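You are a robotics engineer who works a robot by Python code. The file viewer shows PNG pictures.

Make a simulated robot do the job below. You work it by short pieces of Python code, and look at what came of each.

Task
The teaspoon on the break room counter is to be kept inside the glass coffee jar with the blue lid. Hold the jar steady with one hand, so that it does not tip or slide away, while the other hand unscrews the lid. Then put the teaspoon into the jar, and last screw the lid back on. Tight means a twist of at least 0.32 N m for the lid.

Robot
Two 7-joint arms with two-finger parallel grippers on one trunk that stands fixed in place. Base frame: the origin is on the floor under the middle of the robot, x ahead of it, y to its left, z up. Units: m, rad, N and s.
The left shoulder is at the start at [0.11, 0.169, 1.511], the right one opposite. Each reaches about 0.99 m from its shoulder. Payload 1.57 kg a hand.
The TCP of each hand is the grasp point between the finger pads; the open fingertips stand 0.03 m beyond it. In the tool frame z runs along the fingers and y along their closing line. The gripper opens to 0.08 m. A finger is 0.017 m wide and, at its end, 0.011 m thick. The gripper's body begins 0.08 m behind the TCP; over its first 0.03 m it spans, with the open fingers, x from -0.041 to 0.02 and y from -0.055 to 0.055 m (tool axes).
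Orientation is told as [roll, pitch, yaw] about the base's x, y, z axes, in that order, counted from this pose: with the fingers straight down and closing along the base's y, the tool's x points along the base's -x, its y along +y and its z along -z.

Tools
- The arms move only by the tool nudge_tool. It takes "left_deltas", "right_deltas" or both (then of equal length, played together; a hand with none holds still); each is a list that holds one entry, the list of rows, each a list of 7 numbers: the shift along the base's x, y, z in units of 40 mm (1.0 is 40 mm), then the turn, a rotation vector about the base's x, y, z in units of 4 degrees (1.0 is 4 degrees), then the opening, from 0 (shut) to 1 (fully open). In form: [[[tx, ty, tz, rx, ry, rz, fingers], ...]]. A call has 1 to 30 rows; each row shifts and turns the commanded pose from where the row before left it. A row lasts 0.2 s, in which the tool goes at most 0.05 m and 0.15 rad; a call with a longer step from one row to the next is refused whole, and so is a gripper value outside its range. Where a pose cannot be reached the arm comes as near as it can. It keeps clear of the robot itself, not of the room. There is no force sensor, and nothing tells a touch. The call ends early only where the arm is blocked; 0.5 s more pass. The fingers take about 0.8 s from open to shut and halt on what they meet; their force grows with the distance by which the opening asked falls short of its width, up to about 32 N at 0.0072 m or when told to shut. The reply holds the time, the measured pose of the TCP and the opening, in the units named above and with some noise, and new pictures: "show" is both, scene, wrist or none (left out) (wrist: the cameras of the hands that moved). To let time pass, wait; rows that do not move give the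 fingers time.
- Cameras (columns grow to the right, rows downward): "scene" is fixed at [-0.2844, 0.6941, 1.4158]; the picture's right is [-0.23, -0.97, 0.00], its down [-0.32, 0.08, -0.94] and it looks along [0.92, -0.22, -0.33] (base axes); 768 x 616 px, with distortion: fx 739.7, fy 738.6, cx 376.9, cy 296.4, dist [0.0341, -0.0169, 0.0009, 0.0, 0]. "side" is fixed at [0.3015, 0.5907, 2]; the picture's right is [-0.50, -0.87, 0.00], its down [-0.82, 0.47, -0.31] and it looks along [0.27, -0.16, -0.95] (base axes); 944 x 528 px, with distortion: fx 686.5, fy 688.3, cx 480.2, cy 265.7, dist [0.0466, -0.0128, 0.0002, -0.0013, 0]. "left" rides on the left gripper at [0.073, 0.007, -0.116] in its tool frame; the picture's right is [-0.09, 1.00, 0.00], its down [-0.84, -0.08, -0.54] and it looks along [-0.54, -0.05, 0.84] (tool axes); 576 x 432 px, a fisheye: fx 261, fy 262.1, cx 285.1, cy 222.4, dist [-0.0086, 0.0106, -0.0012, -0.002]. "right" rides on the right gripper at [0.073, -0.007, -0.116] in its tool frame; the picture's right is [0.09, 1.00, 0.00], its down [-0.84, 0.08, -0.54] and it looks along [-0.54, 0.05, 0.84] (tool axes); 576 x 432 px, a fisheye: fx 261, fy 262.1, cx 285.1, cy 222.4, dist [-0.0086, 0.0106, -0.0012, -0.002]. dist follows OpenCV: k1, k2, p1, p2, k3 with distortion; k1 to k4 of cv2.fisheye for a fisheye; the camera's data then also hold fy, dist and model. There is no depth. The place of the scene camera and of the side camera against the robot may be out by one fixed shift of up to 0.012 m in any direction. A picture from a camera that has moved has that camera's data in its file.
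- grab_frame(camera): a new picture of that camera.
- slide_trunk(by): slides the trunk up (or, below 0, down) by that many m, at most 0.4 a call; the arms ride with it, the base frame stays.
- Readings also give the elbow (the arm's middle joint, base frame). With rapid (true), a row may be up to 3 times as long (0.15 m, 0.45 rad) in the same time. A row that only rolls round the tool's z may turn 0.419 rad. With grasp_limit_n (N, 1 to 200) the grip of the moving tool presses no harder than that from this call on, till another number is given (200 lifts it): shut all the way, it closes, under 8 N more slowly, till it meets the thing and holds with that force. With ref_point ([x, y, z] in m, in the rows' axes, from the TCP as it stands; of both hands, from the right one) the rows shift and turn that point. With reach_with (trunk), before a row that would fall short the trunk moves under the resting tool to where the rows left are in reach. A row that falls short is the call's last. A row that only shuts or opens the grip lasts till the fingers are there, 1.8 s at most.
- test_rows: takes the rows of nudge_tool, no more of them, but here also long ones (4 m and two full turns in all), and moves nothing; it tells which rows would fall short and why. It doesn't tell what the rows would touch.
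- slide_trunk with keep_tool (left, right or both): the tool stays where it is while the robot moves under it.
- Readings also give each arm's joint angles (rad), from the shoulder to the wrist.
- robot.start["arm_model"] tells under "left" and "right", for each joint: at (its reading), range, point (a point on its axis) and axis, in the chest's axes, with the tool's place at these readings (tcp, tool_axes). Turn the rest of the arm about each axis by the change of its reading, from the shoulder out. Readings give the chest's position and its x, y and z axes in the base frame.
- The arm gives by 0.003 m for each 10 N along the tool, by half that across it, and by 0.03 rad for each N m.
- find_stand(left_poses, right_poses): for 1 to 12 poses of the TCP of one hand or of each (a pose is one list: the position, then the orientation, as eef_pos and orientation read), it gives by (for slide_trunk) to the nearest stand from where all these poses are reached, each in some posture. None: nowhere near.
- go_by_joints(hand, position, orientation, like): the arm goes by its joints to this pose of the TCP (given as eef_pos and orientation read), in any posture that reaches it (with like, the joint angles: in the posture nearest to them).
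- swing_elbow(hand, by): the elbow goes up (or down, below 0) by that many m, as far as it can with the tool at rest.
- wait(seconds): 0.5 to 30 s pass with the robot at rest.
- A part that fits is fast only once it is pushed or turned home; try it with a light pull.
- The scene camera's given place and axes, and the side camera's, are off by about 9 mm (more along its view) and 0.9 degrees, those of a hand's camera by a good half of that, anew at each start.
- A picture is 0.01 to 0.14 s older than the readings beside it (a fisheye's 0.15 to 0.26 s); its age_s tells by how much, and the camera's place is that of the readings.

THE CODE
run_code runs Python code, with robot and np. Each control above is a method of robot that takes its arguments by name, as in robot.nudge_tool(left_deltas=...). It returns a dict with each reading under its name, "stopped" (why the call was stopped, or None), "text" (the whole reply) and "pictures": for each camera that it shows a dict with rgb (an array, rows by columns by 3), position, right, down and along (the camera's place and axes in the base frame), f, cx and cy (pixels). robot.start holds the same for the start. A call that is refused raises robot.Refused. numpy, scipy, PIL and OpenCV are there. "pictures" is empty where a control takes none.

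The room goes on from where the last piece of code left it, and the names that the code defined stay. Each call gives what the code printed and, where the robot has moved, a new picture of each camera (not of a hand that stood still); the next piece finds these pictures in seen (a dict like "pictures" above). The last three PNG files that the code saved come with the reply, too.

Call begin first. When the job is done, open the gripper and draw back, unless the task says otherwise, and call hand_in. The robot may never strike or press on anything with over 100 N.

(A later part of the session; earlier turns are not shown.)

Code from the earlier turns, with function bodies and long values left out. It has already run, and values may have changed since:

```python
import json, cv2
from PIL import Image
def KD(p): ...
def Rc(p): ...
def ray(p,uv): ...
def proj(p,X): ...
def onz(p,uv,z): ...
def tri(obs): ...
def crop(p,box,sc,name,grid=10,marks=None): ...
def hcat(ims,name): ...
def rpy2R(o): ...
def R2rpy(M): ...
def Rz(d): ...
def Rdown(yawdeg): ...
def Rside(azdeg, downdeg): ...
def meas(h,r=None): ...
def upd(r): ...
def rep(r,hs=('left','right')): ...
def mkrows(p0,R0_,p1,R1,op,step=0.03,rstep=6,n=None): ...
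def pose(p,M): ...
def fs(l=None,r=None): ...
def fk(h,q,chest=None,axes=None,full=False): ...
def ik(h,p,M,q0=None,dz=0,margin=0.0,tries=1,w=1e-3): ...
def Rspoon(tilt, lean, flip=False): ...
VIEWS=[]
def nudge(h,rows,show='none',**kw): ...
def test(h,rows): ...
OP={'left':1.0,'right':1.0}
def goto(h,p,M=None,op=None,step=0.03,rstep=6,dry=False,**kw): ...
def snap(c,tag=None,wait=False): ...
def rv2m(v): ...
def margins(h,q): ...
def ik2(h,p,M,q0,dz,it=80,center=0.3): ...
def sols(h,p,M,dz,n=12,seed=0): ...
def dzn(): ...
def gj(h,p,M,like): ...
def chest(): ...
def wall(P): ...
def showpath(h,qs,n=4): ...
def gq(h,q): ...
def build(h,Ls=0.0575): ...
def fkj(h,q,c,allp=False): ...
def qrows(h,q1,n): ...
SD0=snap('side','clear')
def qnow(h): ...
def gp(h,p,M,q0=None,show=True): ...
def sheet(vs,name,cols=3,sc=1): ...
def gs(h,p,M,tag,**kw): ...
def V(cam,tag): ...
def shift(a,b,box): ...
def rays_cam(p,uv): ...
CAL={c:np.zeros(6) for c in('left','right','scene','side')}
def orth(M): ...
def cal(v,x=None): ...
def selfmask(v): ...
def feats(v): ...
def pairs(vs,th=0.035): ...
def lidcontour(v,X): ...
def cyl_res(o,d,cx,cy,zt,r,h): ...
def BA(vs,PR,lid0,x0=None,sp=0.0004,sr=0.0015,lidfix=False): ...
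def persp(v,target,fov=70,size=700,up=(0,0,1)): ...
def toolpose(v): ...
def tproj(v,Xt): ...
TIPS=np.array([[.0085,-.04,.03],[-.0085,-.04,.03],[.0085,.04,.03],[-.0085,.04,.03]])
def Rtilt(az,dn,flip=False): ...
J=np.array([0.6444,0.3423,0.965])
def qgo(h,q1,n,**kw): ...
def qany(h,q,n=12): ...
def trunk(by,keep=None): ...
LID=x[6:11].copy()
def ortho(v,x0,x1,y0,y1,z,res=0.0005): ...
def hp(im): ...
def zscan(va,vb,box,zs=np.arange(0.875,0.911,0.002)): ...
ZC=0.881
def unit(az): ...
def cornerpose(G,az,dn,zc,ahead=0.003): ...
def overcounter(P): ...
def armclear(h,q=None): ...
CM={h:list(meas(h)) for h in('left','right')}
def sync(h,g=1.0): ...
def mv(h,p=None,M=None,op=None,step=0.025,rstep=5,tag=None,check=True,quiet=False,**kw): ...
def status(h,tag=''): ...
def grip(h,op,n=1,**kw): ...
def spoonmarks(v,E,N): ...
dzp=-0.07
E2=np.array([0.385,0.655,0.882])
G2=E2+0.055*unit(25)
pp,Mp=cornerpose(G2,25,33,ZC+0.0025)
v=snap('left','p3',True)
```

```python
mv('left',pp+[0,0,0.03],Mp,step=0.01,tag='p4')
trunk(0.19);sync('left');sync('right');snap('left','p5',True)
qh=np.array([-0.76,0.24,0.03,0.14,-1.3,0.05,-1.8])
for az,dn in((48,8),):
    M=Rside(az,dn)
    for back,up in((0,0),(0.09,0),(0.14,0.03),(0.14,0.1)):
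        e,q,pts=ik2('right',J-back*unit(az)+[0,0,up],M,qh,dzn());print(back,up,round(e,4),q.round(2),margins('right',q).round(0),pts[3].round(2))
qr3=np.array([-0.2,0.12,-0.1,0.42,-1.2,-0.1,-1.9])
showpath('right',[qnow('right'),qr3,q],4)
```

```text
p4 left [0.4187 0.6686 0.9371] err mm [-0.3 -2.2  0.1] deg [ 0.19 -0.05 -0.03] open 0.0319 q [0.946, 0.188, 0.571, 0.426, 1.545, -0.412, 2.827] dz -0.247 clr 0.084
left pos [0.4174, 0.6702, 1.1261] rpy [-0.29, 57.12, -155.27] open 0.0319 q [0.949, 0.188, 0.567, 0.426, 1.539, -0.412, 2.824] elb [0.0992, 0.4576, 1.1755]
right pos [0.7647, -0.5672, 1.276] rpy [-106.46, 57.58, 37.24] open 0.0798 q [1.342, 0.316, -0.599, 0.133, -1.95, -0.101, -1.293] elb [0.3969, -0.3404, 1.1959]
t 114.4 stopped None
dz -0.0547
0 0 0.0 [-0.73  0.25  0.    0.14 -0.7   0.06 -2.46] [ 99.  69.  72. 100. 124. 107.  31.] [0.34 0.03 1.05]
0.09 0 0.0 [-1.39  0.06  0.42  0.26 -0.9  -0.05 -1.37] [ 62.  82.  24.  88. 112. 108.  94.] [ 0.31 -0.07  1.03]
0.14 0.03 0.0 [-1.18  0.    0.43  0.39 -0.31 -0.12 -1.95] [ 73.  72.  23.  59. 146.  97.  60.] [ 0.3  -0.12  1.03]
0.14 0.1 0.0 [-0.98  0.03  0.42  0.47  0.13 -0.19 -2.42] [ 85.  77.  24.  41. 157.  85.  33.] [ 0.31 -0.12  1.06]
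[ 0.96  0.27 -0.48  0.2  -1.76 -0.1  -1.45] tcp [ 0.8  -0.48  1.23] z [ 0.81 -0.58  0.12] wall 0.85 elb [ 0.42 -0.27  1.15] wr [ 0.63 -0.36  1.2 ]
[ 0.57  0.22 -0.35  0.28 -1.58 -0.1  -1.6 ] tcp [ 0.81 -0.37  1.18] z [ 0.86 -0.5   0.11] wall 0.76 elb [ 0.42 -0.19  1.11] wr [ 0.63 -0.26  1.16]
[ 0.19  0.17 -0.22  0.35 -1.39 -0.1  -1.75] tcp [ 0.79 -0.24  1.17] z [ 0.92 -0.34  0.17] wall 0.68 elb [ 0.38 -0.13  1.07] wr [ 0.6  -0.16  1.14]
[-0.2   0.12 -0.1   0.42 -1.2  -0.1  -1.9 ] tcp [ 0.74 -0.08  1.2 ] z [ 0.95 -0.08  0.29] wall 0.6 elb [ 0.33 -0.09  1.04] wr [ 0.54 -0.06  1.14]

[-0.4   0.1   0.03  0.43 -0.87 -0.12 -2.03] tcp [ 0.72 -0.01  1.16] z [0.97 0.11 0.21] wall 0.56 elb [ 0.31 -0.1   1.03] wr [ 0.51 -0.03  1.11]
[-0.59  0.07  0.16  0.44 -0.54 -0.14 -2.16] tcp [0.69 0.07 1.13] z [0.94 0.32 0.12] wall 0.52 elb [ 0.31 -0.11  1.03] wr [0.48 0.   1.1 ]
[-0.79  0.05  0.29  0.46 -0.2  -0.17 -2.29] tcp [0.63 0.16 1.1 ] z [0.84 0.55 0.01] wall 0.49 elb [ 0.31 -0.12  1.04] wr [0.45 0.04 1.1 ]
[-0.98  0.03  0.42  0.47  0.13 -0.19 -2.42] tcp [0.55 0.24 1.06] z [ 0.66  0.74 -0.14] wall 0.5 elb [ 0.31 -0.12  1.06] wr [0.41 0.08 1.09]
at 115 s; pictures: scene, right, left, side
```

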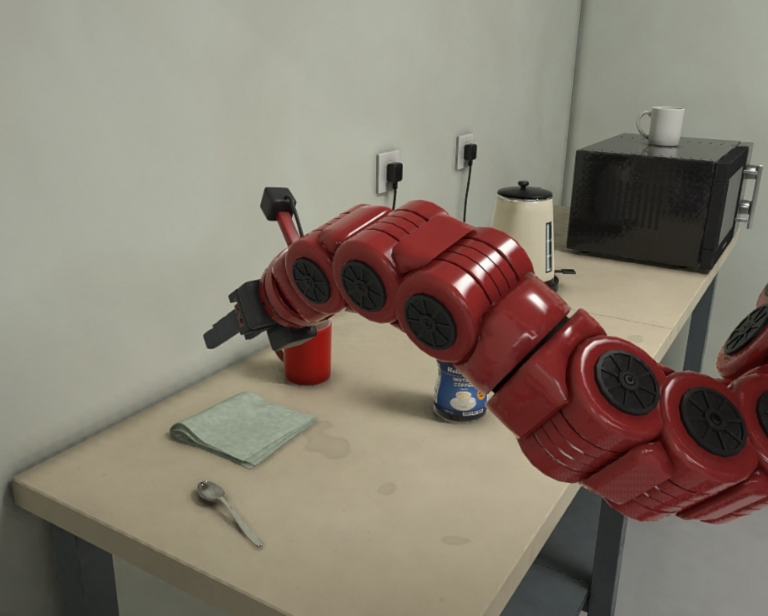

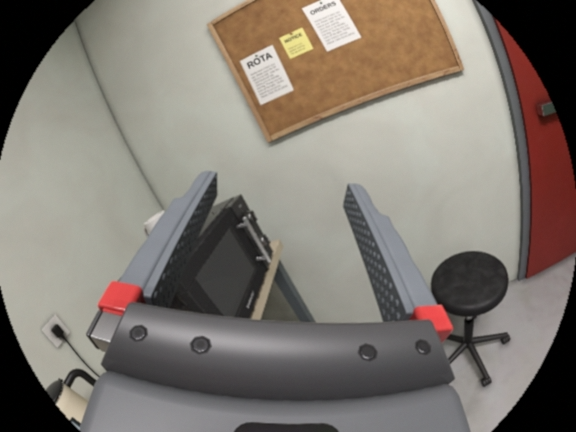

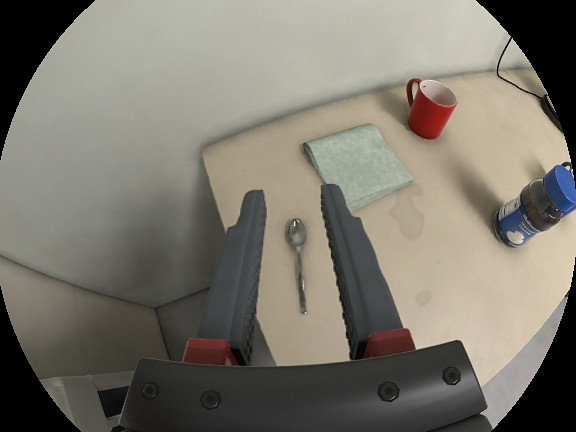

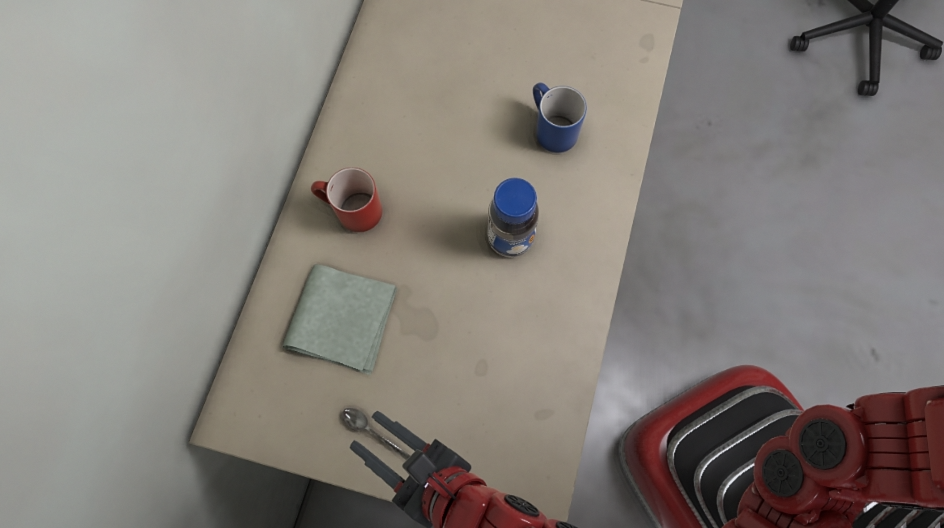

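```python
qany('right',qr3,14);snap('right','r0',True)
AZ=48;Mh=Rside(AZ,8)
p=J-0.14*unit(AZ)+[0,0,0.1]
e,q,pts=ik2('right',p,Mh,np.array([-0.98,0.1,0.3,0.4,-0.7,-0.1,-1.9]),dzn(),center=0.1);print(q)
try:
    gj('right',p,Mh,q);CM['right']=[p.copy(),Mh.copy()]
except robot.Refused as ex:
    print(ex);sync('right');mv('right',p,Mh)
snap('right','r1',True);status('right')
```

```text
right pos [0.7429, -0.087, 1.1864] rpy [-129.26, 64.86, 48.36] open 0.0798 q [-0.567, 0.098, 0.311, 0.412, -0.925, -0.225, -1.457] elb [0.3458, -0.1578, 1.0529]
t 119.5 stopped None
[-1.01643084  0.02340873  0.45962874  0.46483161  0.11349391 -0.1873978
 -2.31933292]
right pos [0.5511, 0.2397, 1.0657] rpy [-0.46, 81.88, -132.7] open 0.0798 q [-1.052, 0.017, 0.506, 0.459, 0.091, -0.185, -2.204] elb [0.319, -0.1269, 1.0735]
t 122.5 stopped None
 right [0.5501 0.2377 1.0651] err mm [-0.6 -0.6  0.1] deg [-0.02  0.17  0.1 ] open 0.0798 q [-1.051, 0.017, 0.508, 0.459, 0.094, -0.183, -2.204] dz -0.055 clr 0.198
at 123 s; pictures: scene, right, side
```

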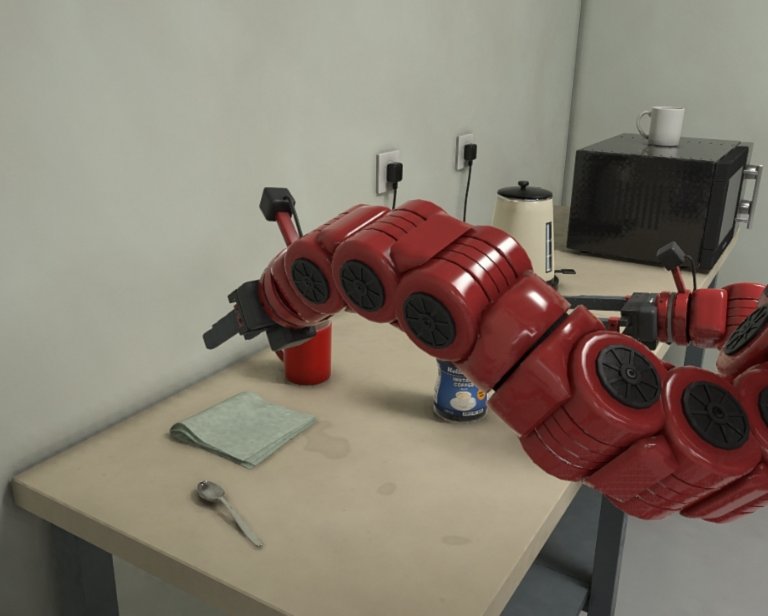

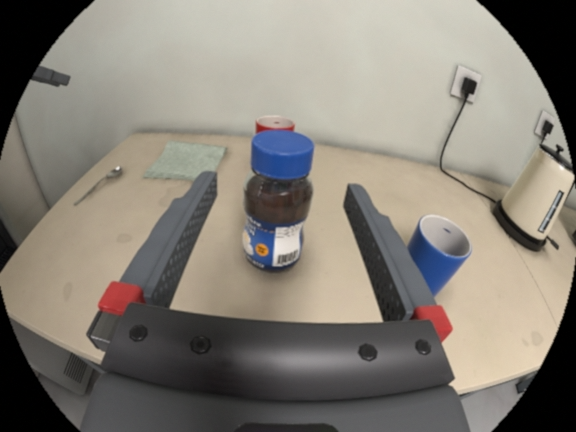

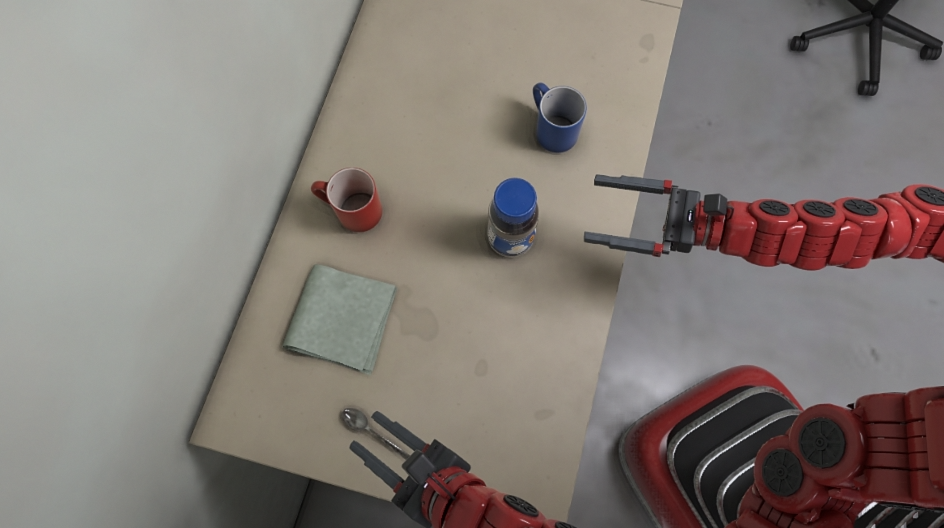

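```python
lat=unit(AZ+90)
mv('right',J-0.12*unit(AZ)+0.04*lat+[0,0,0.11],Rside(AZ-10,25),tag='r2')
mv('right',J-0.12*unit(AZ)-0.05*lat+[0,0,0.09],Rside(AZ+12,12),tag='r3')
mv('right',J-0.12*unit(AZ)+[0,0,0.05],Mh@rv2m(np.array([0,0,np.radians(30)])),tag='r4')
mv('right',J-0.12*unit(AZ)+[0,0,0.05],Mh@rv2m(np.array([0,0,np.radians(-25)])),tag='r5')
v=mv('right',J-0.10*unit(AZ)+[0,0,0.0],Mh,tag='r6')
sheet([v for v in VIEWS if v['cam']=='right'][-6:],'a.png')
hcat([crop(v,(185,160,245,220),10,None,5),crop(v,(325,170,385,230),10,None,5)],'b.png')
crop(v,(200,40,360,270),5,'c.png');
```

```text
r2 right [0.5339 0.2798 1.0749] err mm [-0.5 -0.1 -0.1] deg [-0.14  0.22  0.13] open 0.0798 q [-1.201, 0.098, 0.515, 0.483, 0.325, -0.412, -2.32] dz -0.057 clr 0.247
Traceback (most recent call last):
  File "code47", line 4, in <module>
    mv('right',J-0.12*unit(AZ)-0.05*lat+[0,0,0.09],Rside(AZ+12,12),tag='r3')
    ~~^^^^^^^^^^^^^^^^^^^^^^^^^^^^^^^^^^^^^^^^^^^^^^^^^^^^^^^^^^^^^^^^^^^^^^
  File "code38", line 16, in mv
    if 'every row' not in t: raise RuntimeError(t)
                             ^^^^^^^^^^^^^^^^^^^^^
RuntimeError: right hand would fall short: row 6 (row 6: joint 3, 7 at its end (1 is at the shoulder); short by 0.015 m and 0.07 rad; another posture of the arm reaches the last pose; with reach_with the robot looks for a place from which the rows are in reach)
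at 125 s; pictures: scene, right, side
```

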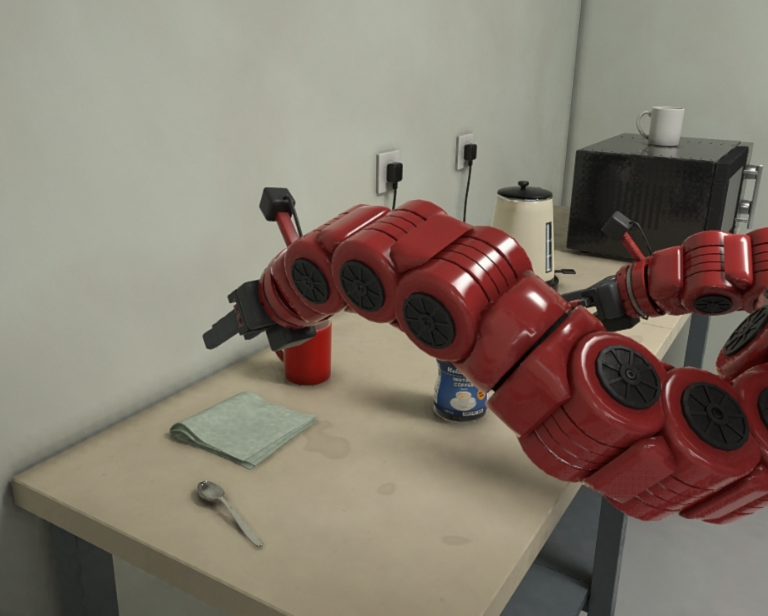

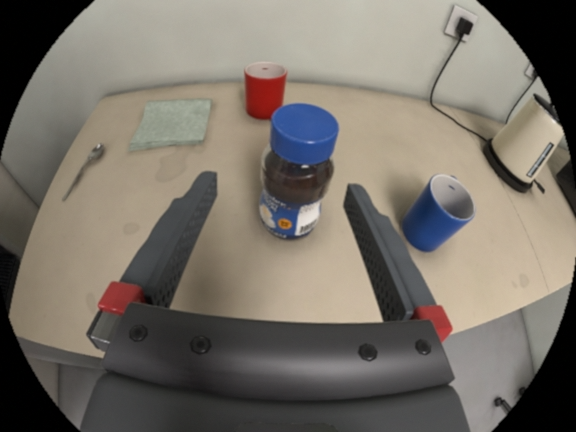

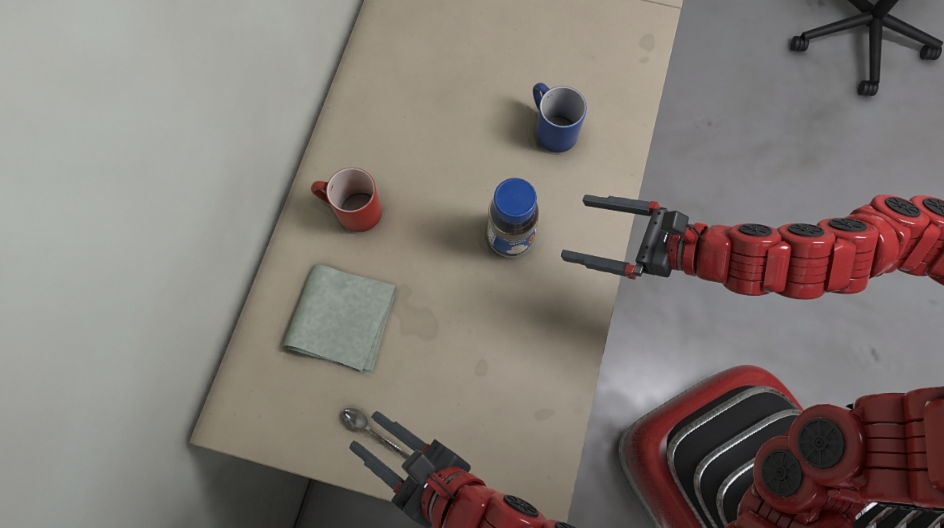

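```python
mv('right',J-0.12*unit(AZ)-0.02*lat+[0,0,0.07],Rside(AZ+2,8),tag='r3')
mv('right',J-0.11*unit(AZ)+[0,0,0.05],Mh@rv2m(np.array([0,0,np.radians(-30)])),tag='r4')
mv('right',J-0.11*unit(AZ)+[0,0,0.04],Mh@rv2m(np.array([0,0,np.radians(15)])),tag='r5')
v=mv('right',J-0.10*unit(AZ)+[0,0,0.0],Mh,tag='r6')
sheet([v for v in VIEWS if v['cam']=='right'][-6:],'a.png')
hcat([crop(v,(185,160,245,220),10,None,5),crop(v,(325,170,385,230),10,None,5)],'b.png')
crop(v,(200,40,360,270),5,'c.png');
```

```text
r3 right [0.5798 0.2375 1.0353] err mm [ 0.8 -2.2  0.3] deg [ 0.01 -0.07 -0.12] open 0.0798 q [-1.129, 0.03, 0.499, 0.384, 0.15, -0.103, -2.288] dz -0.057 clr 0.16
r4 right [0.57   0.261  1.0149] err mm [-0.8  0.4 -0.1] deg [-0.02 -0.13 -0.07] open 0.0798 q [-1.285, 0.024, 0.497, 0.356, -0.192, -0.117, -2.461] dz -0.057 clr 0.138
r5 right [0.5715 0.2596 1.0049] err mm [ 0.7 -1.  -0.1] deg [-0.23 -0.01 -0.02] open 0.0798 q [-1.079, 0.056, 0.335, 0.377, -0.002, -0.11, -2.213] dz -0.057 clr 0.132
r6 right [0.5773 0.2673 0.9652] err mm [-0.2 -0.7  0.2] deg [ 0.01 -0.06  0.11] open 0.0798 q [-1.108, 0.073, 0.29, 0.316, -0.241, -0.049, -2.327] dz -0.057 clr 0.093
at 134 s; pictures: scene, right, side, a.png, b.png, c.png
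```

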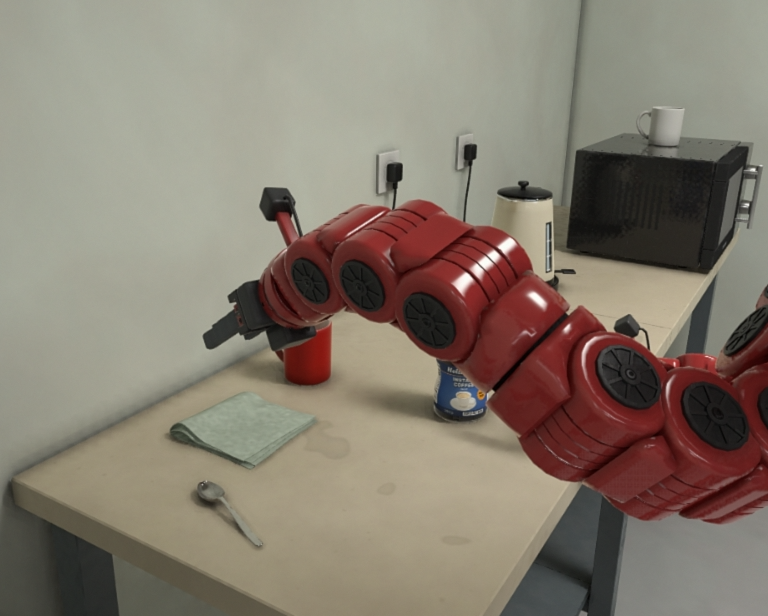

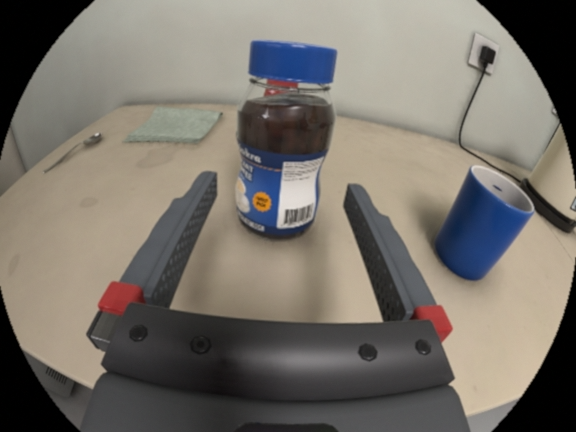

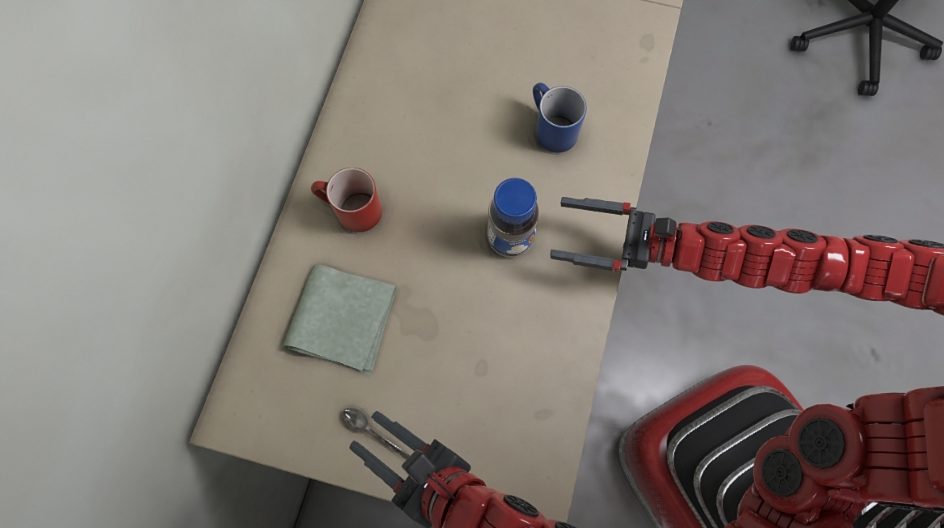

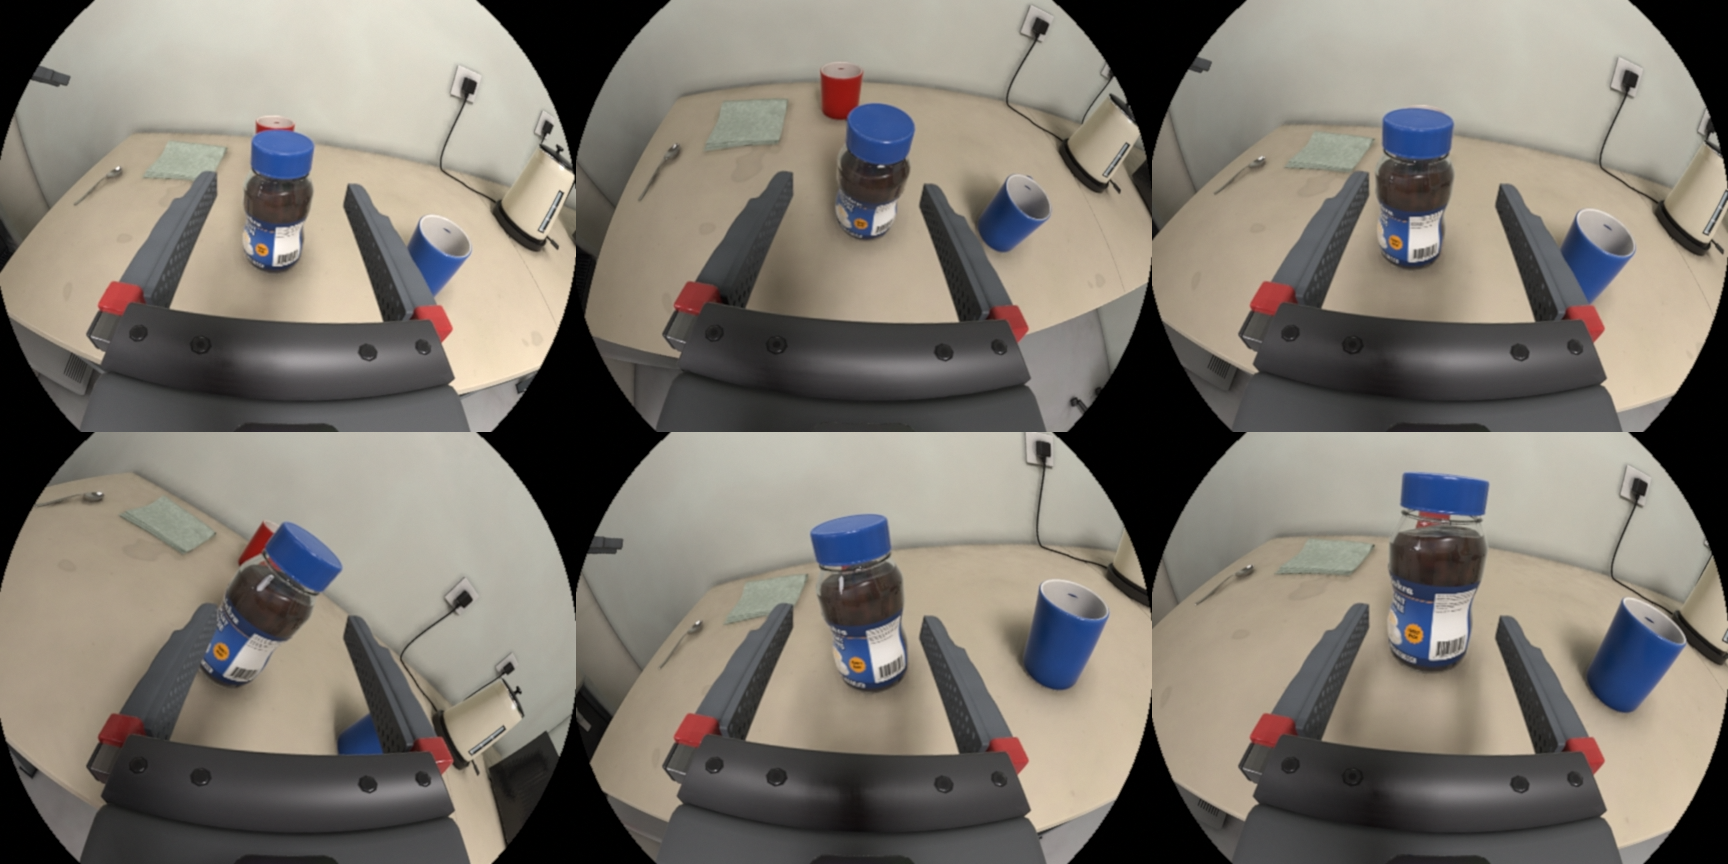

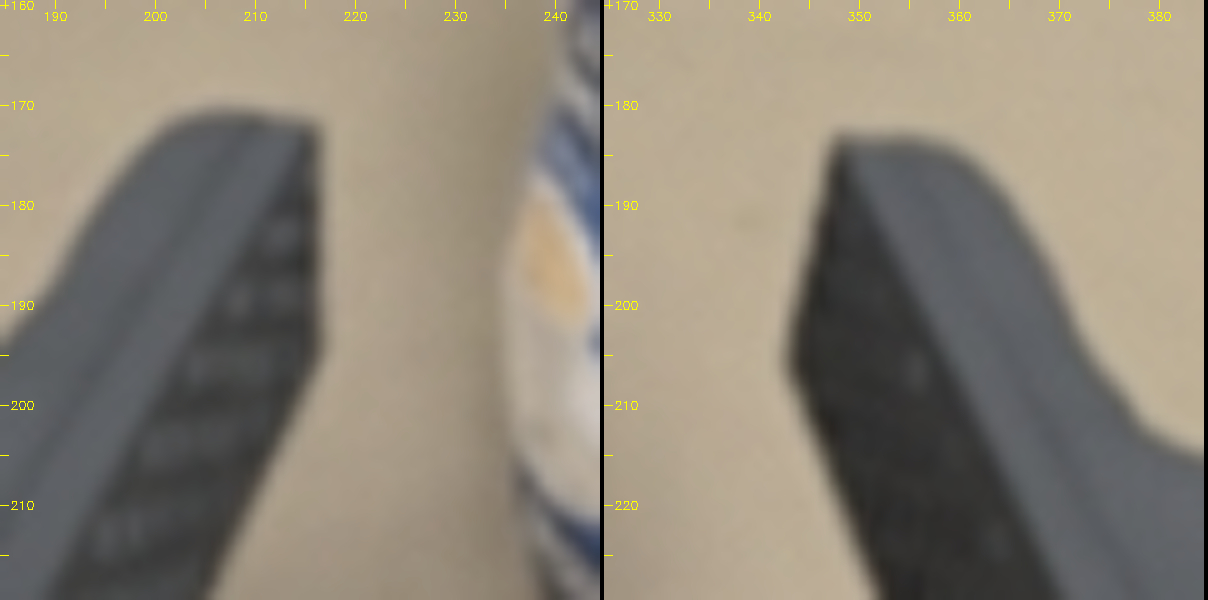

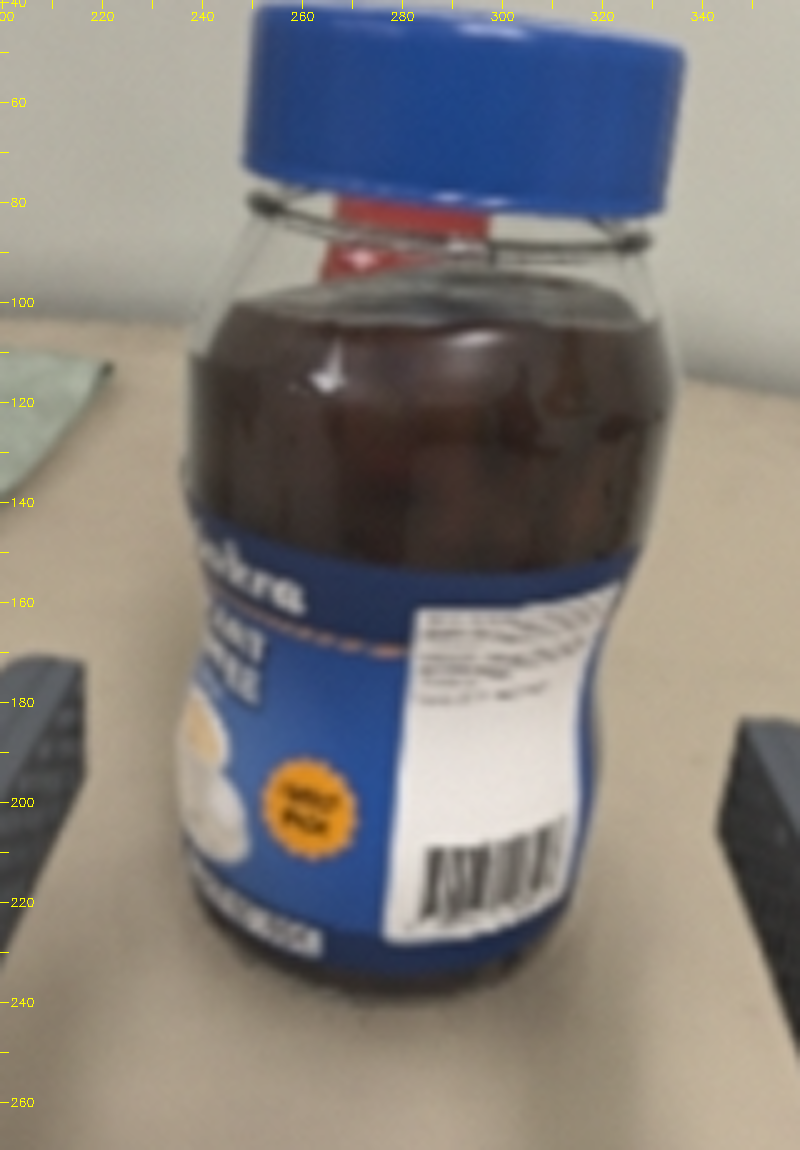

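```python
def cyl_res(o,d,cx,cy,zt,r,h,rr=0.0015):
    c=np.array([cx,cy,zt-h/2]);t0=d@(c-o);lo=t0-0.05;hi=t0+0.05
    def sdf(t):
        P=o+d*t[:,None]-c;a=np.hypot(P[:,0],P[:,1])-r+rr;b=np.abs(P[:,2])-h/2+rr
        return np.minimum(np.maximum(a,b),0)+np.hypot(np.maximum(a,0),np.maximum(b,0))-rr
    g=0.381966
    for k in range(26):
        m1=lo+g*(hi-lo);m2=hi-g*(hi-lo);s=sdf(m1)<sdf(m2);hi=np.where(s,m2,hi);lo=np.where(s,lo,m1)
    return sdf((lo+hi)/2)
RV=[v for v in VIEWS if v['cam']=='right' and v['tag']!='r0']
for v in RV: v['lc']=lidcontour(v,[0.6443,0.3421,1.033])[::2]
obsR=np.array([(216.6,171.8),(216.8,196),(347.3,182.8),(342.6,205.8)])
PRr=pairs(RV,0.03)
xr=BA(RV,PRr,LID,None,lidfix=True);CAL['right']=xr[:6]
print(tproj(RV[-1],TIPS).round(1),obsR)
PRr=pairs(RV,0.008);xr2=BA(RV,PRr,LID,xr[:6],lidfix=False)
CAL['right']=xr2[:6];print(tproj(RV[-1],TIPS).round(1));CAL['right']=xr[:6]
hcat([crop(v,(220,30,350,190),2,None,0,v['lc']) for v in RV],'a.png')
```

```text
cam mm [ 0.3   4.86 -0.14] deg [ 0.12  0.5  -0.23] lid [0.6443 0.3421 1.045  0.0315 0.0269] med 0.62
sd [0.48 0.52 0.85 1.77 1.84 2.   0.2  0.2  0.19 0.12 0.12]
view rms mm [0.43 0.55 0.48] deg [0.06 0.05 0.06]
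[[217.  168.9]
 [217.4 193.6]
 [345.4 180.2]
 [340.1 203.9]] [[216.6 171.8]
 [216.8 196. ]
 [347.3 182.8]
 [342.6 205.8]]
cam mm [ 1.01  4.82 -0.72] deg [ 0.1   0.55 -0.18] lid [0.6437 0.3401 1.0459 0.0313 0.0265] med 0.58
sd [0.74 1.06 1.82 2.02 1.98 2.14 1.07 1.22 0.83 0.16 0.17]
view rms mm [0.35 0.49 0.47] deg [0.06 0.05 0.07]
[[215.8 169.2]
 [216.3 193.7]
 [343.8 180.3]
 [338.6 203.9]]
at 134 s; pictures: a.png
```

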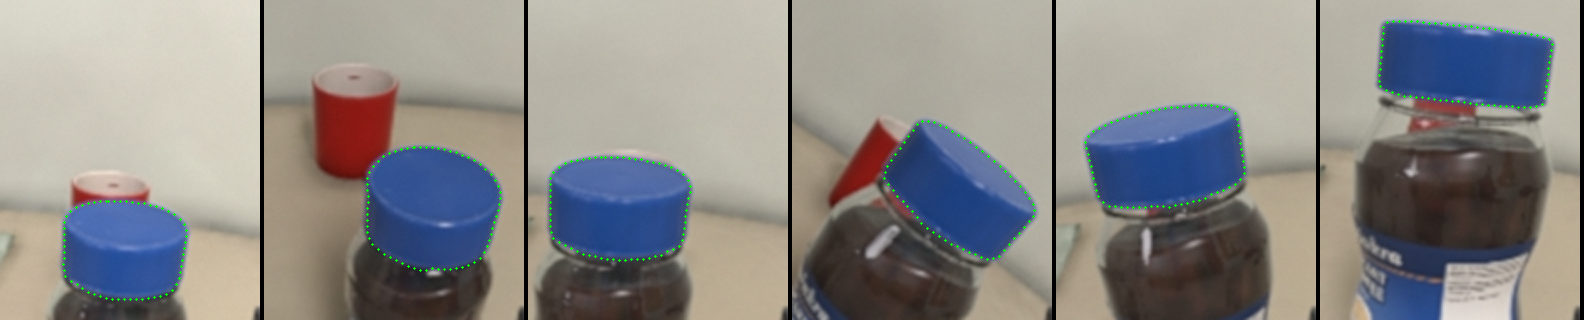

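```python
JX=np.array([0.6443,0.3421])
def vplane(v,c,z0,z1,half=0.05,res=0.0002,name=None,ticks=True):
    w=cal(v);d=np.r_[c[:2]-w['position'][:2],0];d/=np.linalg.norm(d);rt=np.array([d[1],-d[0],0])
    Z,U=np.meshgrid(np.arange(z1,z0,-res),np.arange(-half,half,res),indexing='ij')
    P=np.r_[c[:2],0]+U[...,None]*rt+Z[...,None]*np.array([0,0,1.])
    uv=proj(w,P.reshape(-1,3)).reshape(Z.shape+(2,)).astype(np.float32)
    im=cv2.remap(np.ascontiguousarray(v['rgb']),uv[...,0],uv[...,1],cv2.INTER_CUBIC)
    if ticks:
        for z in np.arange(np.ceil(z0*100)/100,z1,0.01):
            Y=int((z1-z)/res);cv2.line(im,(0,Y),(10,Y),(255,255,0),1);cv2.putText(im,'%.2f'%z,(12,Y+4),cv2.FONT_HERSHEY_SIMPLEX,.35,(255,255,0),1)
            for u in np.arange(-0.04,0.0401,0.01): cv2.circle(im,(int(round((u+half)/res)),Y),1,(0,255,0),-1)
    if name: Image.fromarray(im).save(name)
    return im
hcat([vplane(V('right','r6'),JX,0.865,1.055),vplane(V('right','r5'),JX,0.865,1.055),vplane(V('left','c12'),JX,0.865,1.055)],'a.png')
```

```text
at 134 s; pictures: a.png
```

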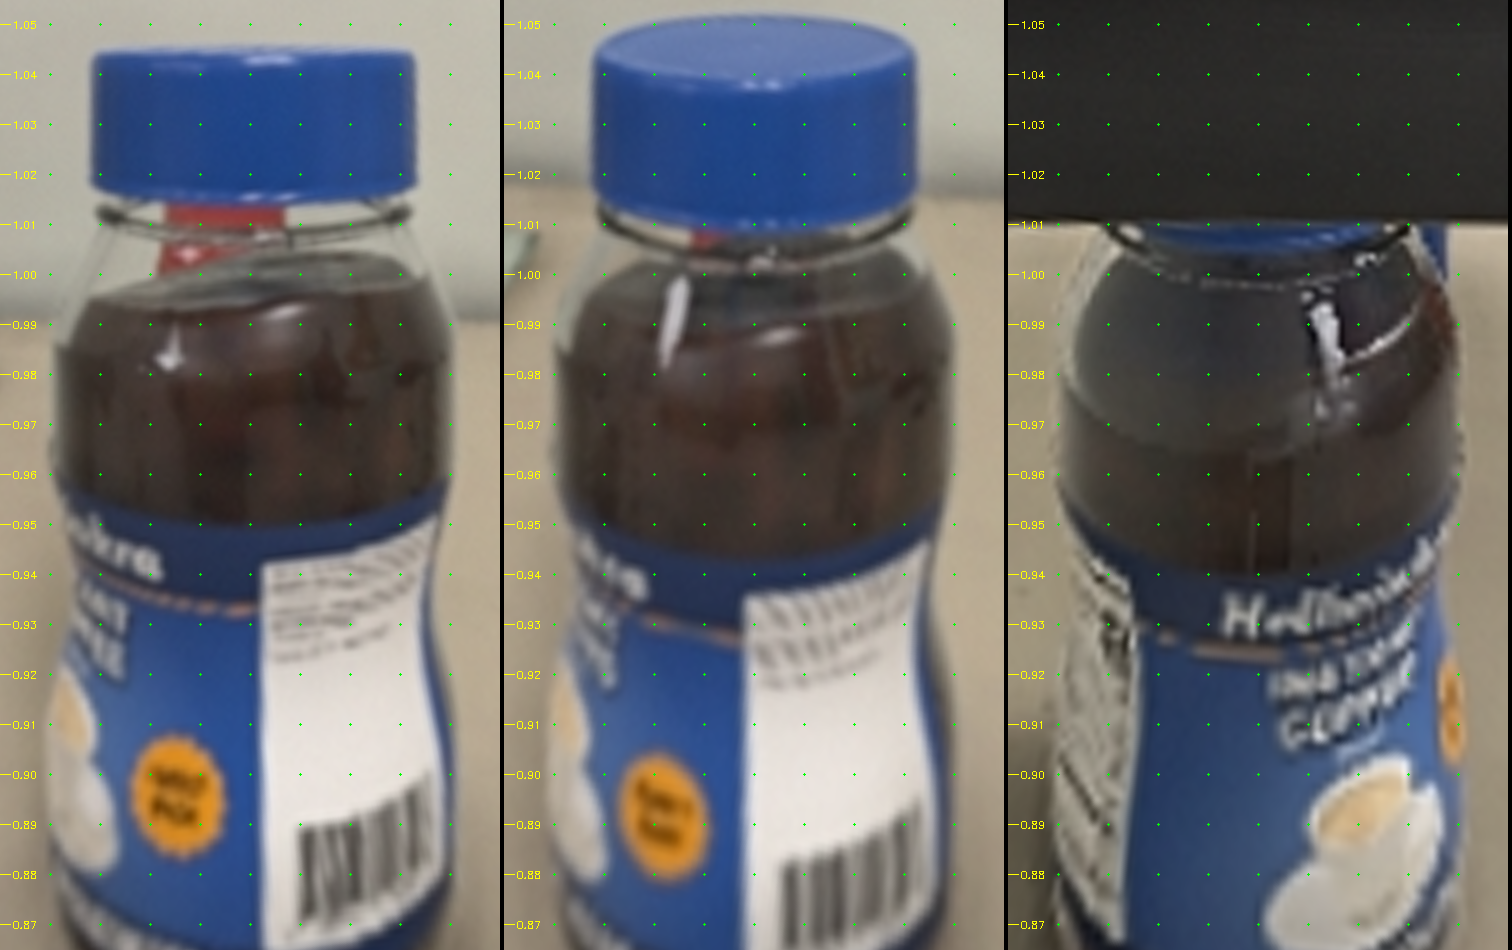

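```python
Mh=Rside(AZ,5);JH=np.array([0.6443,0.3421,0.9355])
for b in (0.1,0.05,0):
    e,q,pts=ik2('right',JH-b*unit(AZ),Mh,qnow('right'),dzn(),center=0.05);print(b,round(e,4),q.round(2),margins('right',q).round(0))
mv('right',JH-0.10*unit(AZ),Mh,step=0.01)
v=mv('right',JH-0.062*unit(AZ),Mh,step=0.01,tag='r7')
print(goto('right',JH,Mh,dry=True))
vplane(v,JX,0.865,1.055,half=0.06,name='a.png');
```

```text
0.1 0.0 [-0.87  0.1   0.11  0.28 -0.55  0.03 -2.39] [ 91.  89.  60.  85. 132. 112.  35.]
0.05 0.0 [-0.78  0.18  0.04  0.19 -0.48  0.07 -2.61] [ 96.  81.  67. 105. 137. 104.  22.]
0 0.0 [-0.85  0.3   0.07  0.01 -0.19  0.18 -2.9 ] [ 92.  59.  64.  70. 153.  85.   6.]
 right [0.5769 0.2672 0.9362] err mm [-0.5 -0.6  0.7] deg [-0.13 -0.1  -0.17] open 0.0798 q [-0.895, 0.099, 0.124, 0.278, -0.447, 0.026, -2.464] dz -0.057 clr 0.067
r7 right [0.6031 0.2965 0.9368] err mm [0.3 0.5 1.3] deg [-0.14 -0.03 -0.06] open 0.0798 q [-0.831, 0.157, 0.072, 0.215, -0.485, 0.059, -2.541] dz -0.057 clr 0.038
every row is in reach
at 137 s; pictures: scene, right, side, a.png
```

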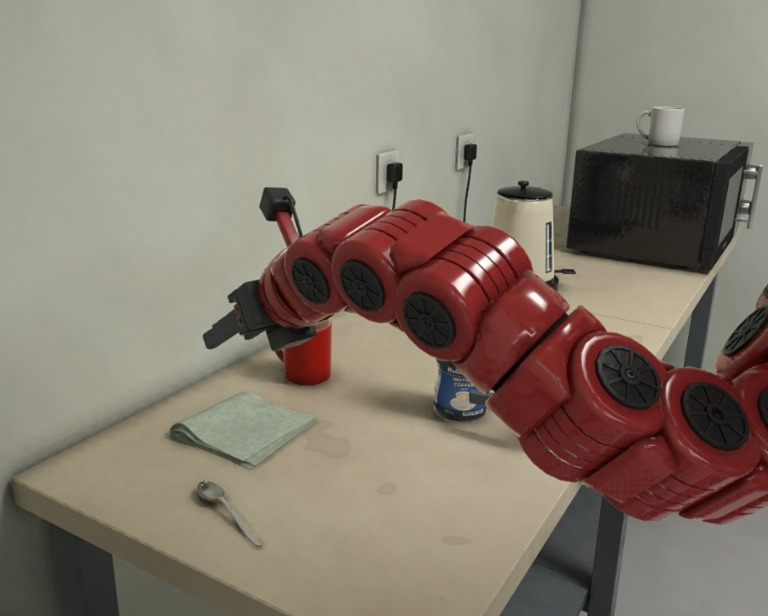

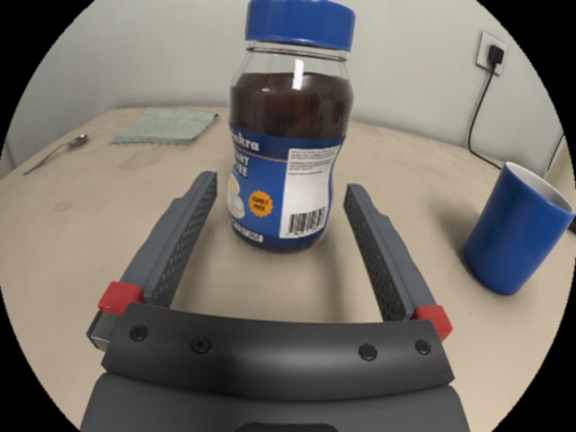

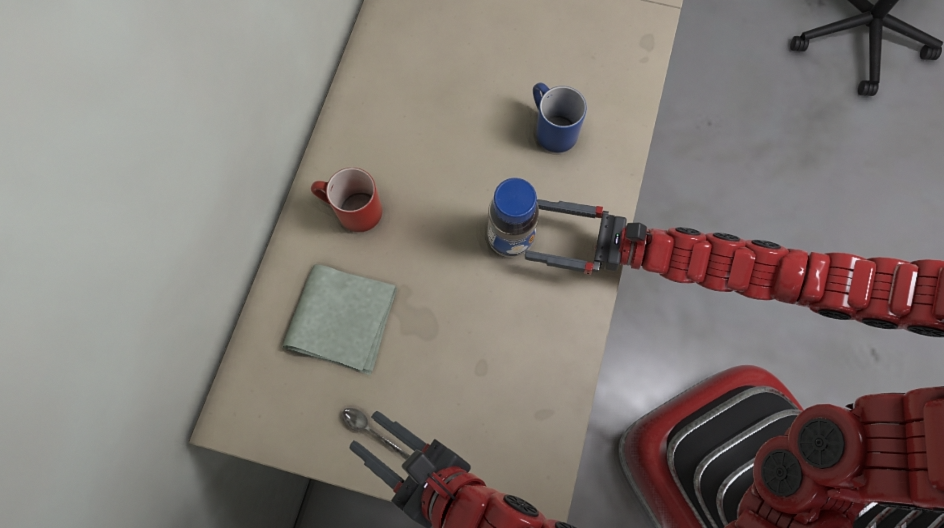

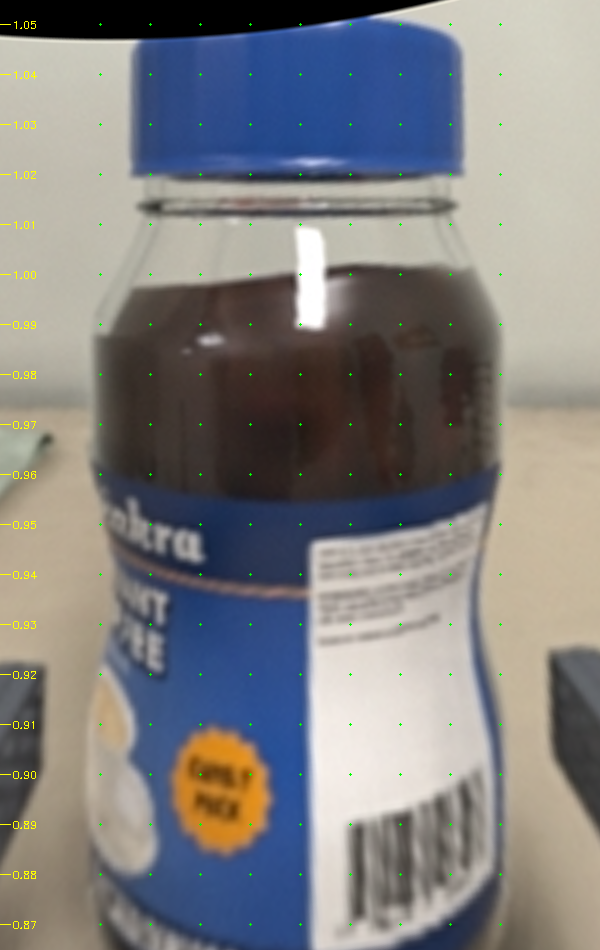

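```python
trunk(-0.015,'both');status('right');status('left')
mv('right',JH-0.04*unit(AZ),Mh,step=0.006)
v=mv('right',JH-0.02*unit(AZ),Mh,step=0.005,tag='r8')
crop(v,(150,0,430,330),3,'a.png');
print(shift(SD0,snap('side'),(488,172,542,210)))
```

```text
left pos [0.4187, 0.6701, 1.127] rpy [-0.06, 57.18, -155.27] open 0.0319 q [0.953, 0.201, 0.576, 0.429, 1.555, -0.422, 2.852] elb [0.0964, 0.462, 1.1694]
right pos [0.6032, 0.2964, 0.9369] rpy [1.26, 84.91, -130.81] open 0.0798 q [-0.941, 0.148, 0.143, 0.234, -0.41, 0.035, -2.48] elb [0.2998, -0.0195, 0.9919]
t 138.4 stopped None
dz -0.0713
 right [0.6032 0.2964 0.9369] err mm [0.4 0.4 1.4] deg [-0.14 -0.03 -0.06] open 0.0798 q [-0.941, 0.148, 0.143, 0.234, -0.41, 0.035, -2.48] dz -0.071 clr 0.039
 left [0.4187 0.6701 1.127 ] err mm [ 1.3 -0.1  0.9] deg [-0.09 -0.1  -0.19] open 0.0319 q [0.953, 0.201, 0.576, 0.429, 1.555, -0.422, 2.852] dz -0.071 clr 0.241
 right [0.6171 0.3127 0.9354] err mm [-0.4  0.3 -0.1] deg [-0.11 -0.08 -0.18] open 0.0798 q [-0.883, 0.185, 0.101, 0.194, -0.429, 0.059, -2.553] dz -0.071 clr 0.028
r8 right [0.6309 0.3281 0.9368] err mm [-0.   0.9  1.3] deg [ 0.03 -0.18 -0.  ] open 0.0798 q [-0.817, 0.222, 0.058, 0.15, -0.412, 0.082, -2.66] dz -0.071 clr 0.022
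(0.925, array([-0.18,  0.11]))
at 142 s; pictures: scene, right, side, a.png
```

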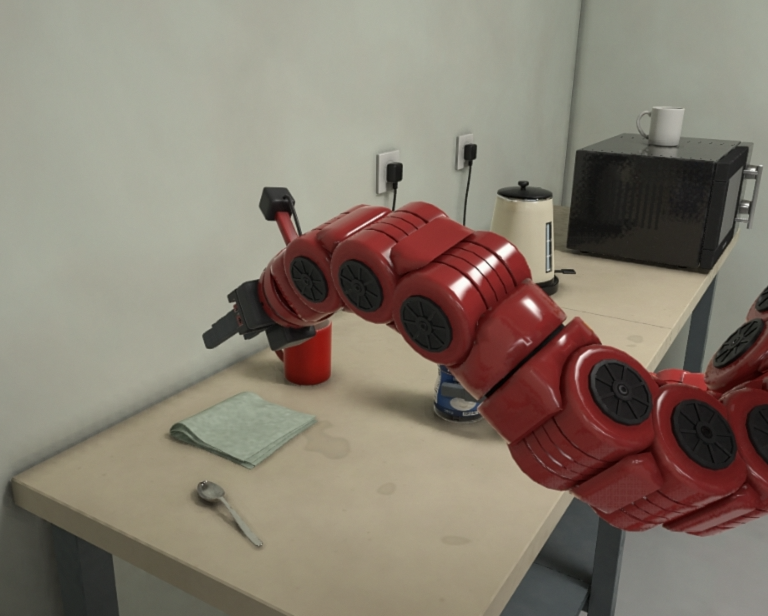

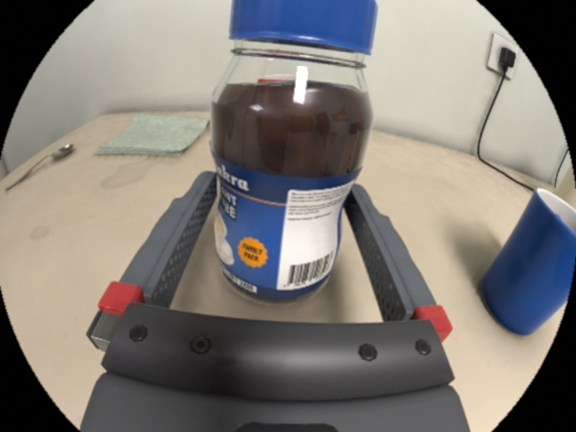

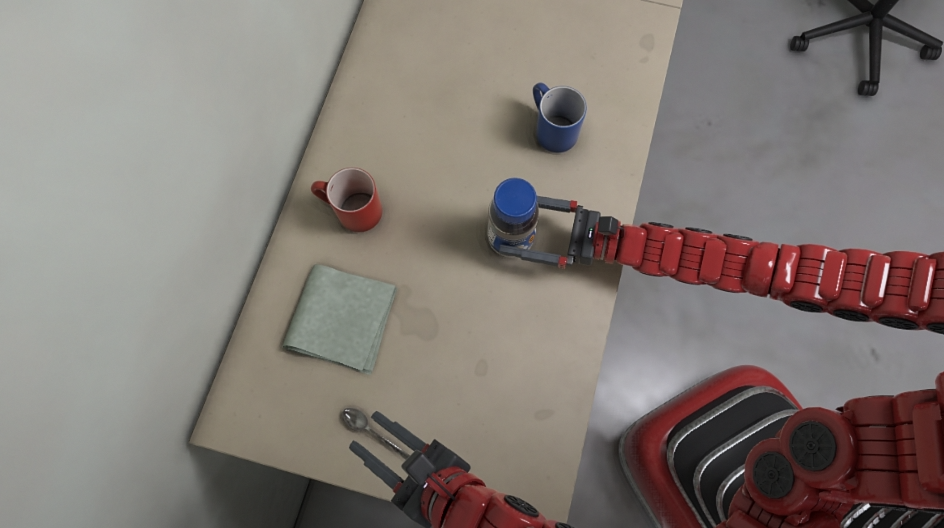

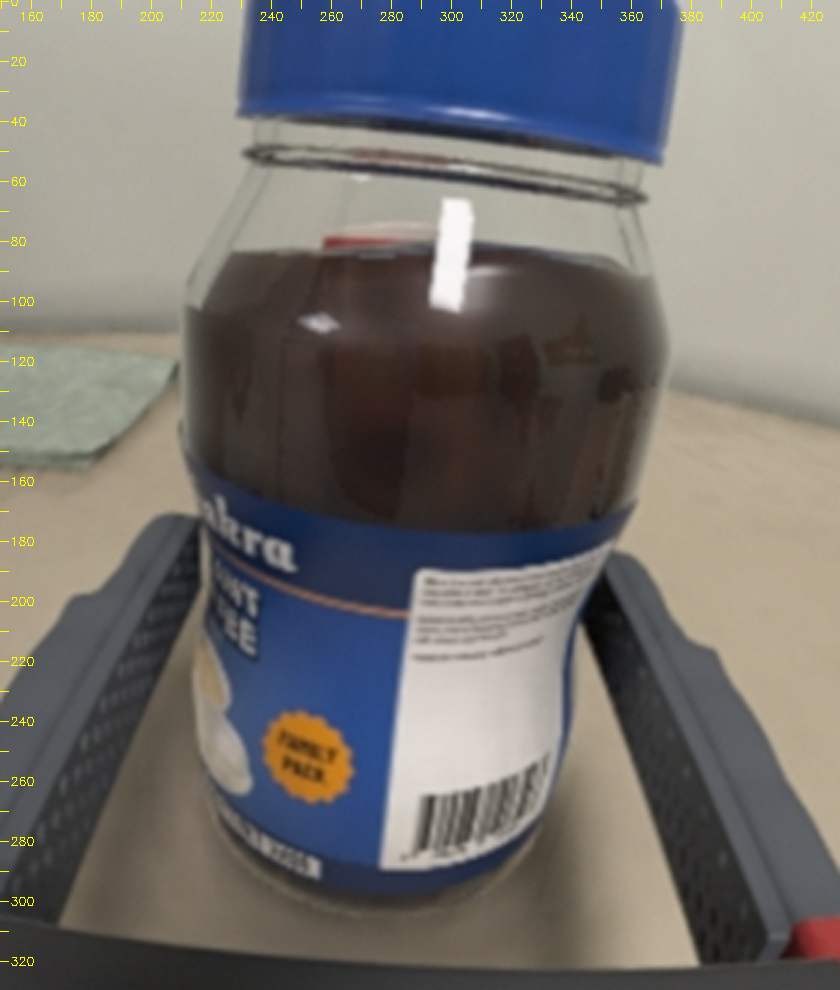

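```python
v0=mv('right',JH-0.003*unit(AZ)-[0,0,0.0005],Mh,step=0.005,tag='r9')
grip('right',0,1,grasp_limit_n=7)
grip('right',0,1,grasp_limit_n=200)
v=snap('right','held0',True);status('right')
SDH=snap('side','held0');print(shift(SD0,SDH,(492,174,538,205)))
hcat([crop(v0,(150,0,430,330),2.5,None),crop(v,(150,0,430,330),2.5,None)],'a.png')
```

```text
r9 right [0.6419 0.3407 0.9354] err mm [-0.4  0.8  0.4] deg [-0.1  -0.07 -0.18] open 0.0798 q [-0.771, 0.26, 0.028, 0.096, -0.328, 0.113, -2.803] dz -0.071 clr 0.018
 right [0.6418 0.3411 0.9352] err mm [-0.5  1.2  0.2] deg [-0.21  0.07 -0.12] open 0.076 q [-0.771, 0.258, 0.028, 0.099, -0.33, 0.11, -2.8] dz -0.071 clr 0.018
 right [0.6418 0.3411 0.9352] err mm [-0.5  1.2  0.2] deg [-0.16  0.04 -0.06] open 0.0757 q [-0.771, 0.258, 0.028, 0.099, -0.33, 0.11, -2.798] dz -0.071 clr 0.018
 right [0.6416 0.341  0.9352] err mm [-0.7  1.1  0.2] deg [-0.16  0.04 -0.06] open 0.0756 q [-0.771, 0.258, 0.028, 0.099, -0.332, 0.11, -2.798] dz -0.071 clr 0.018
(0.977, array([-0.12,  0.6 ]))
at 146 s; pictures: scene, right, side, a.png
```

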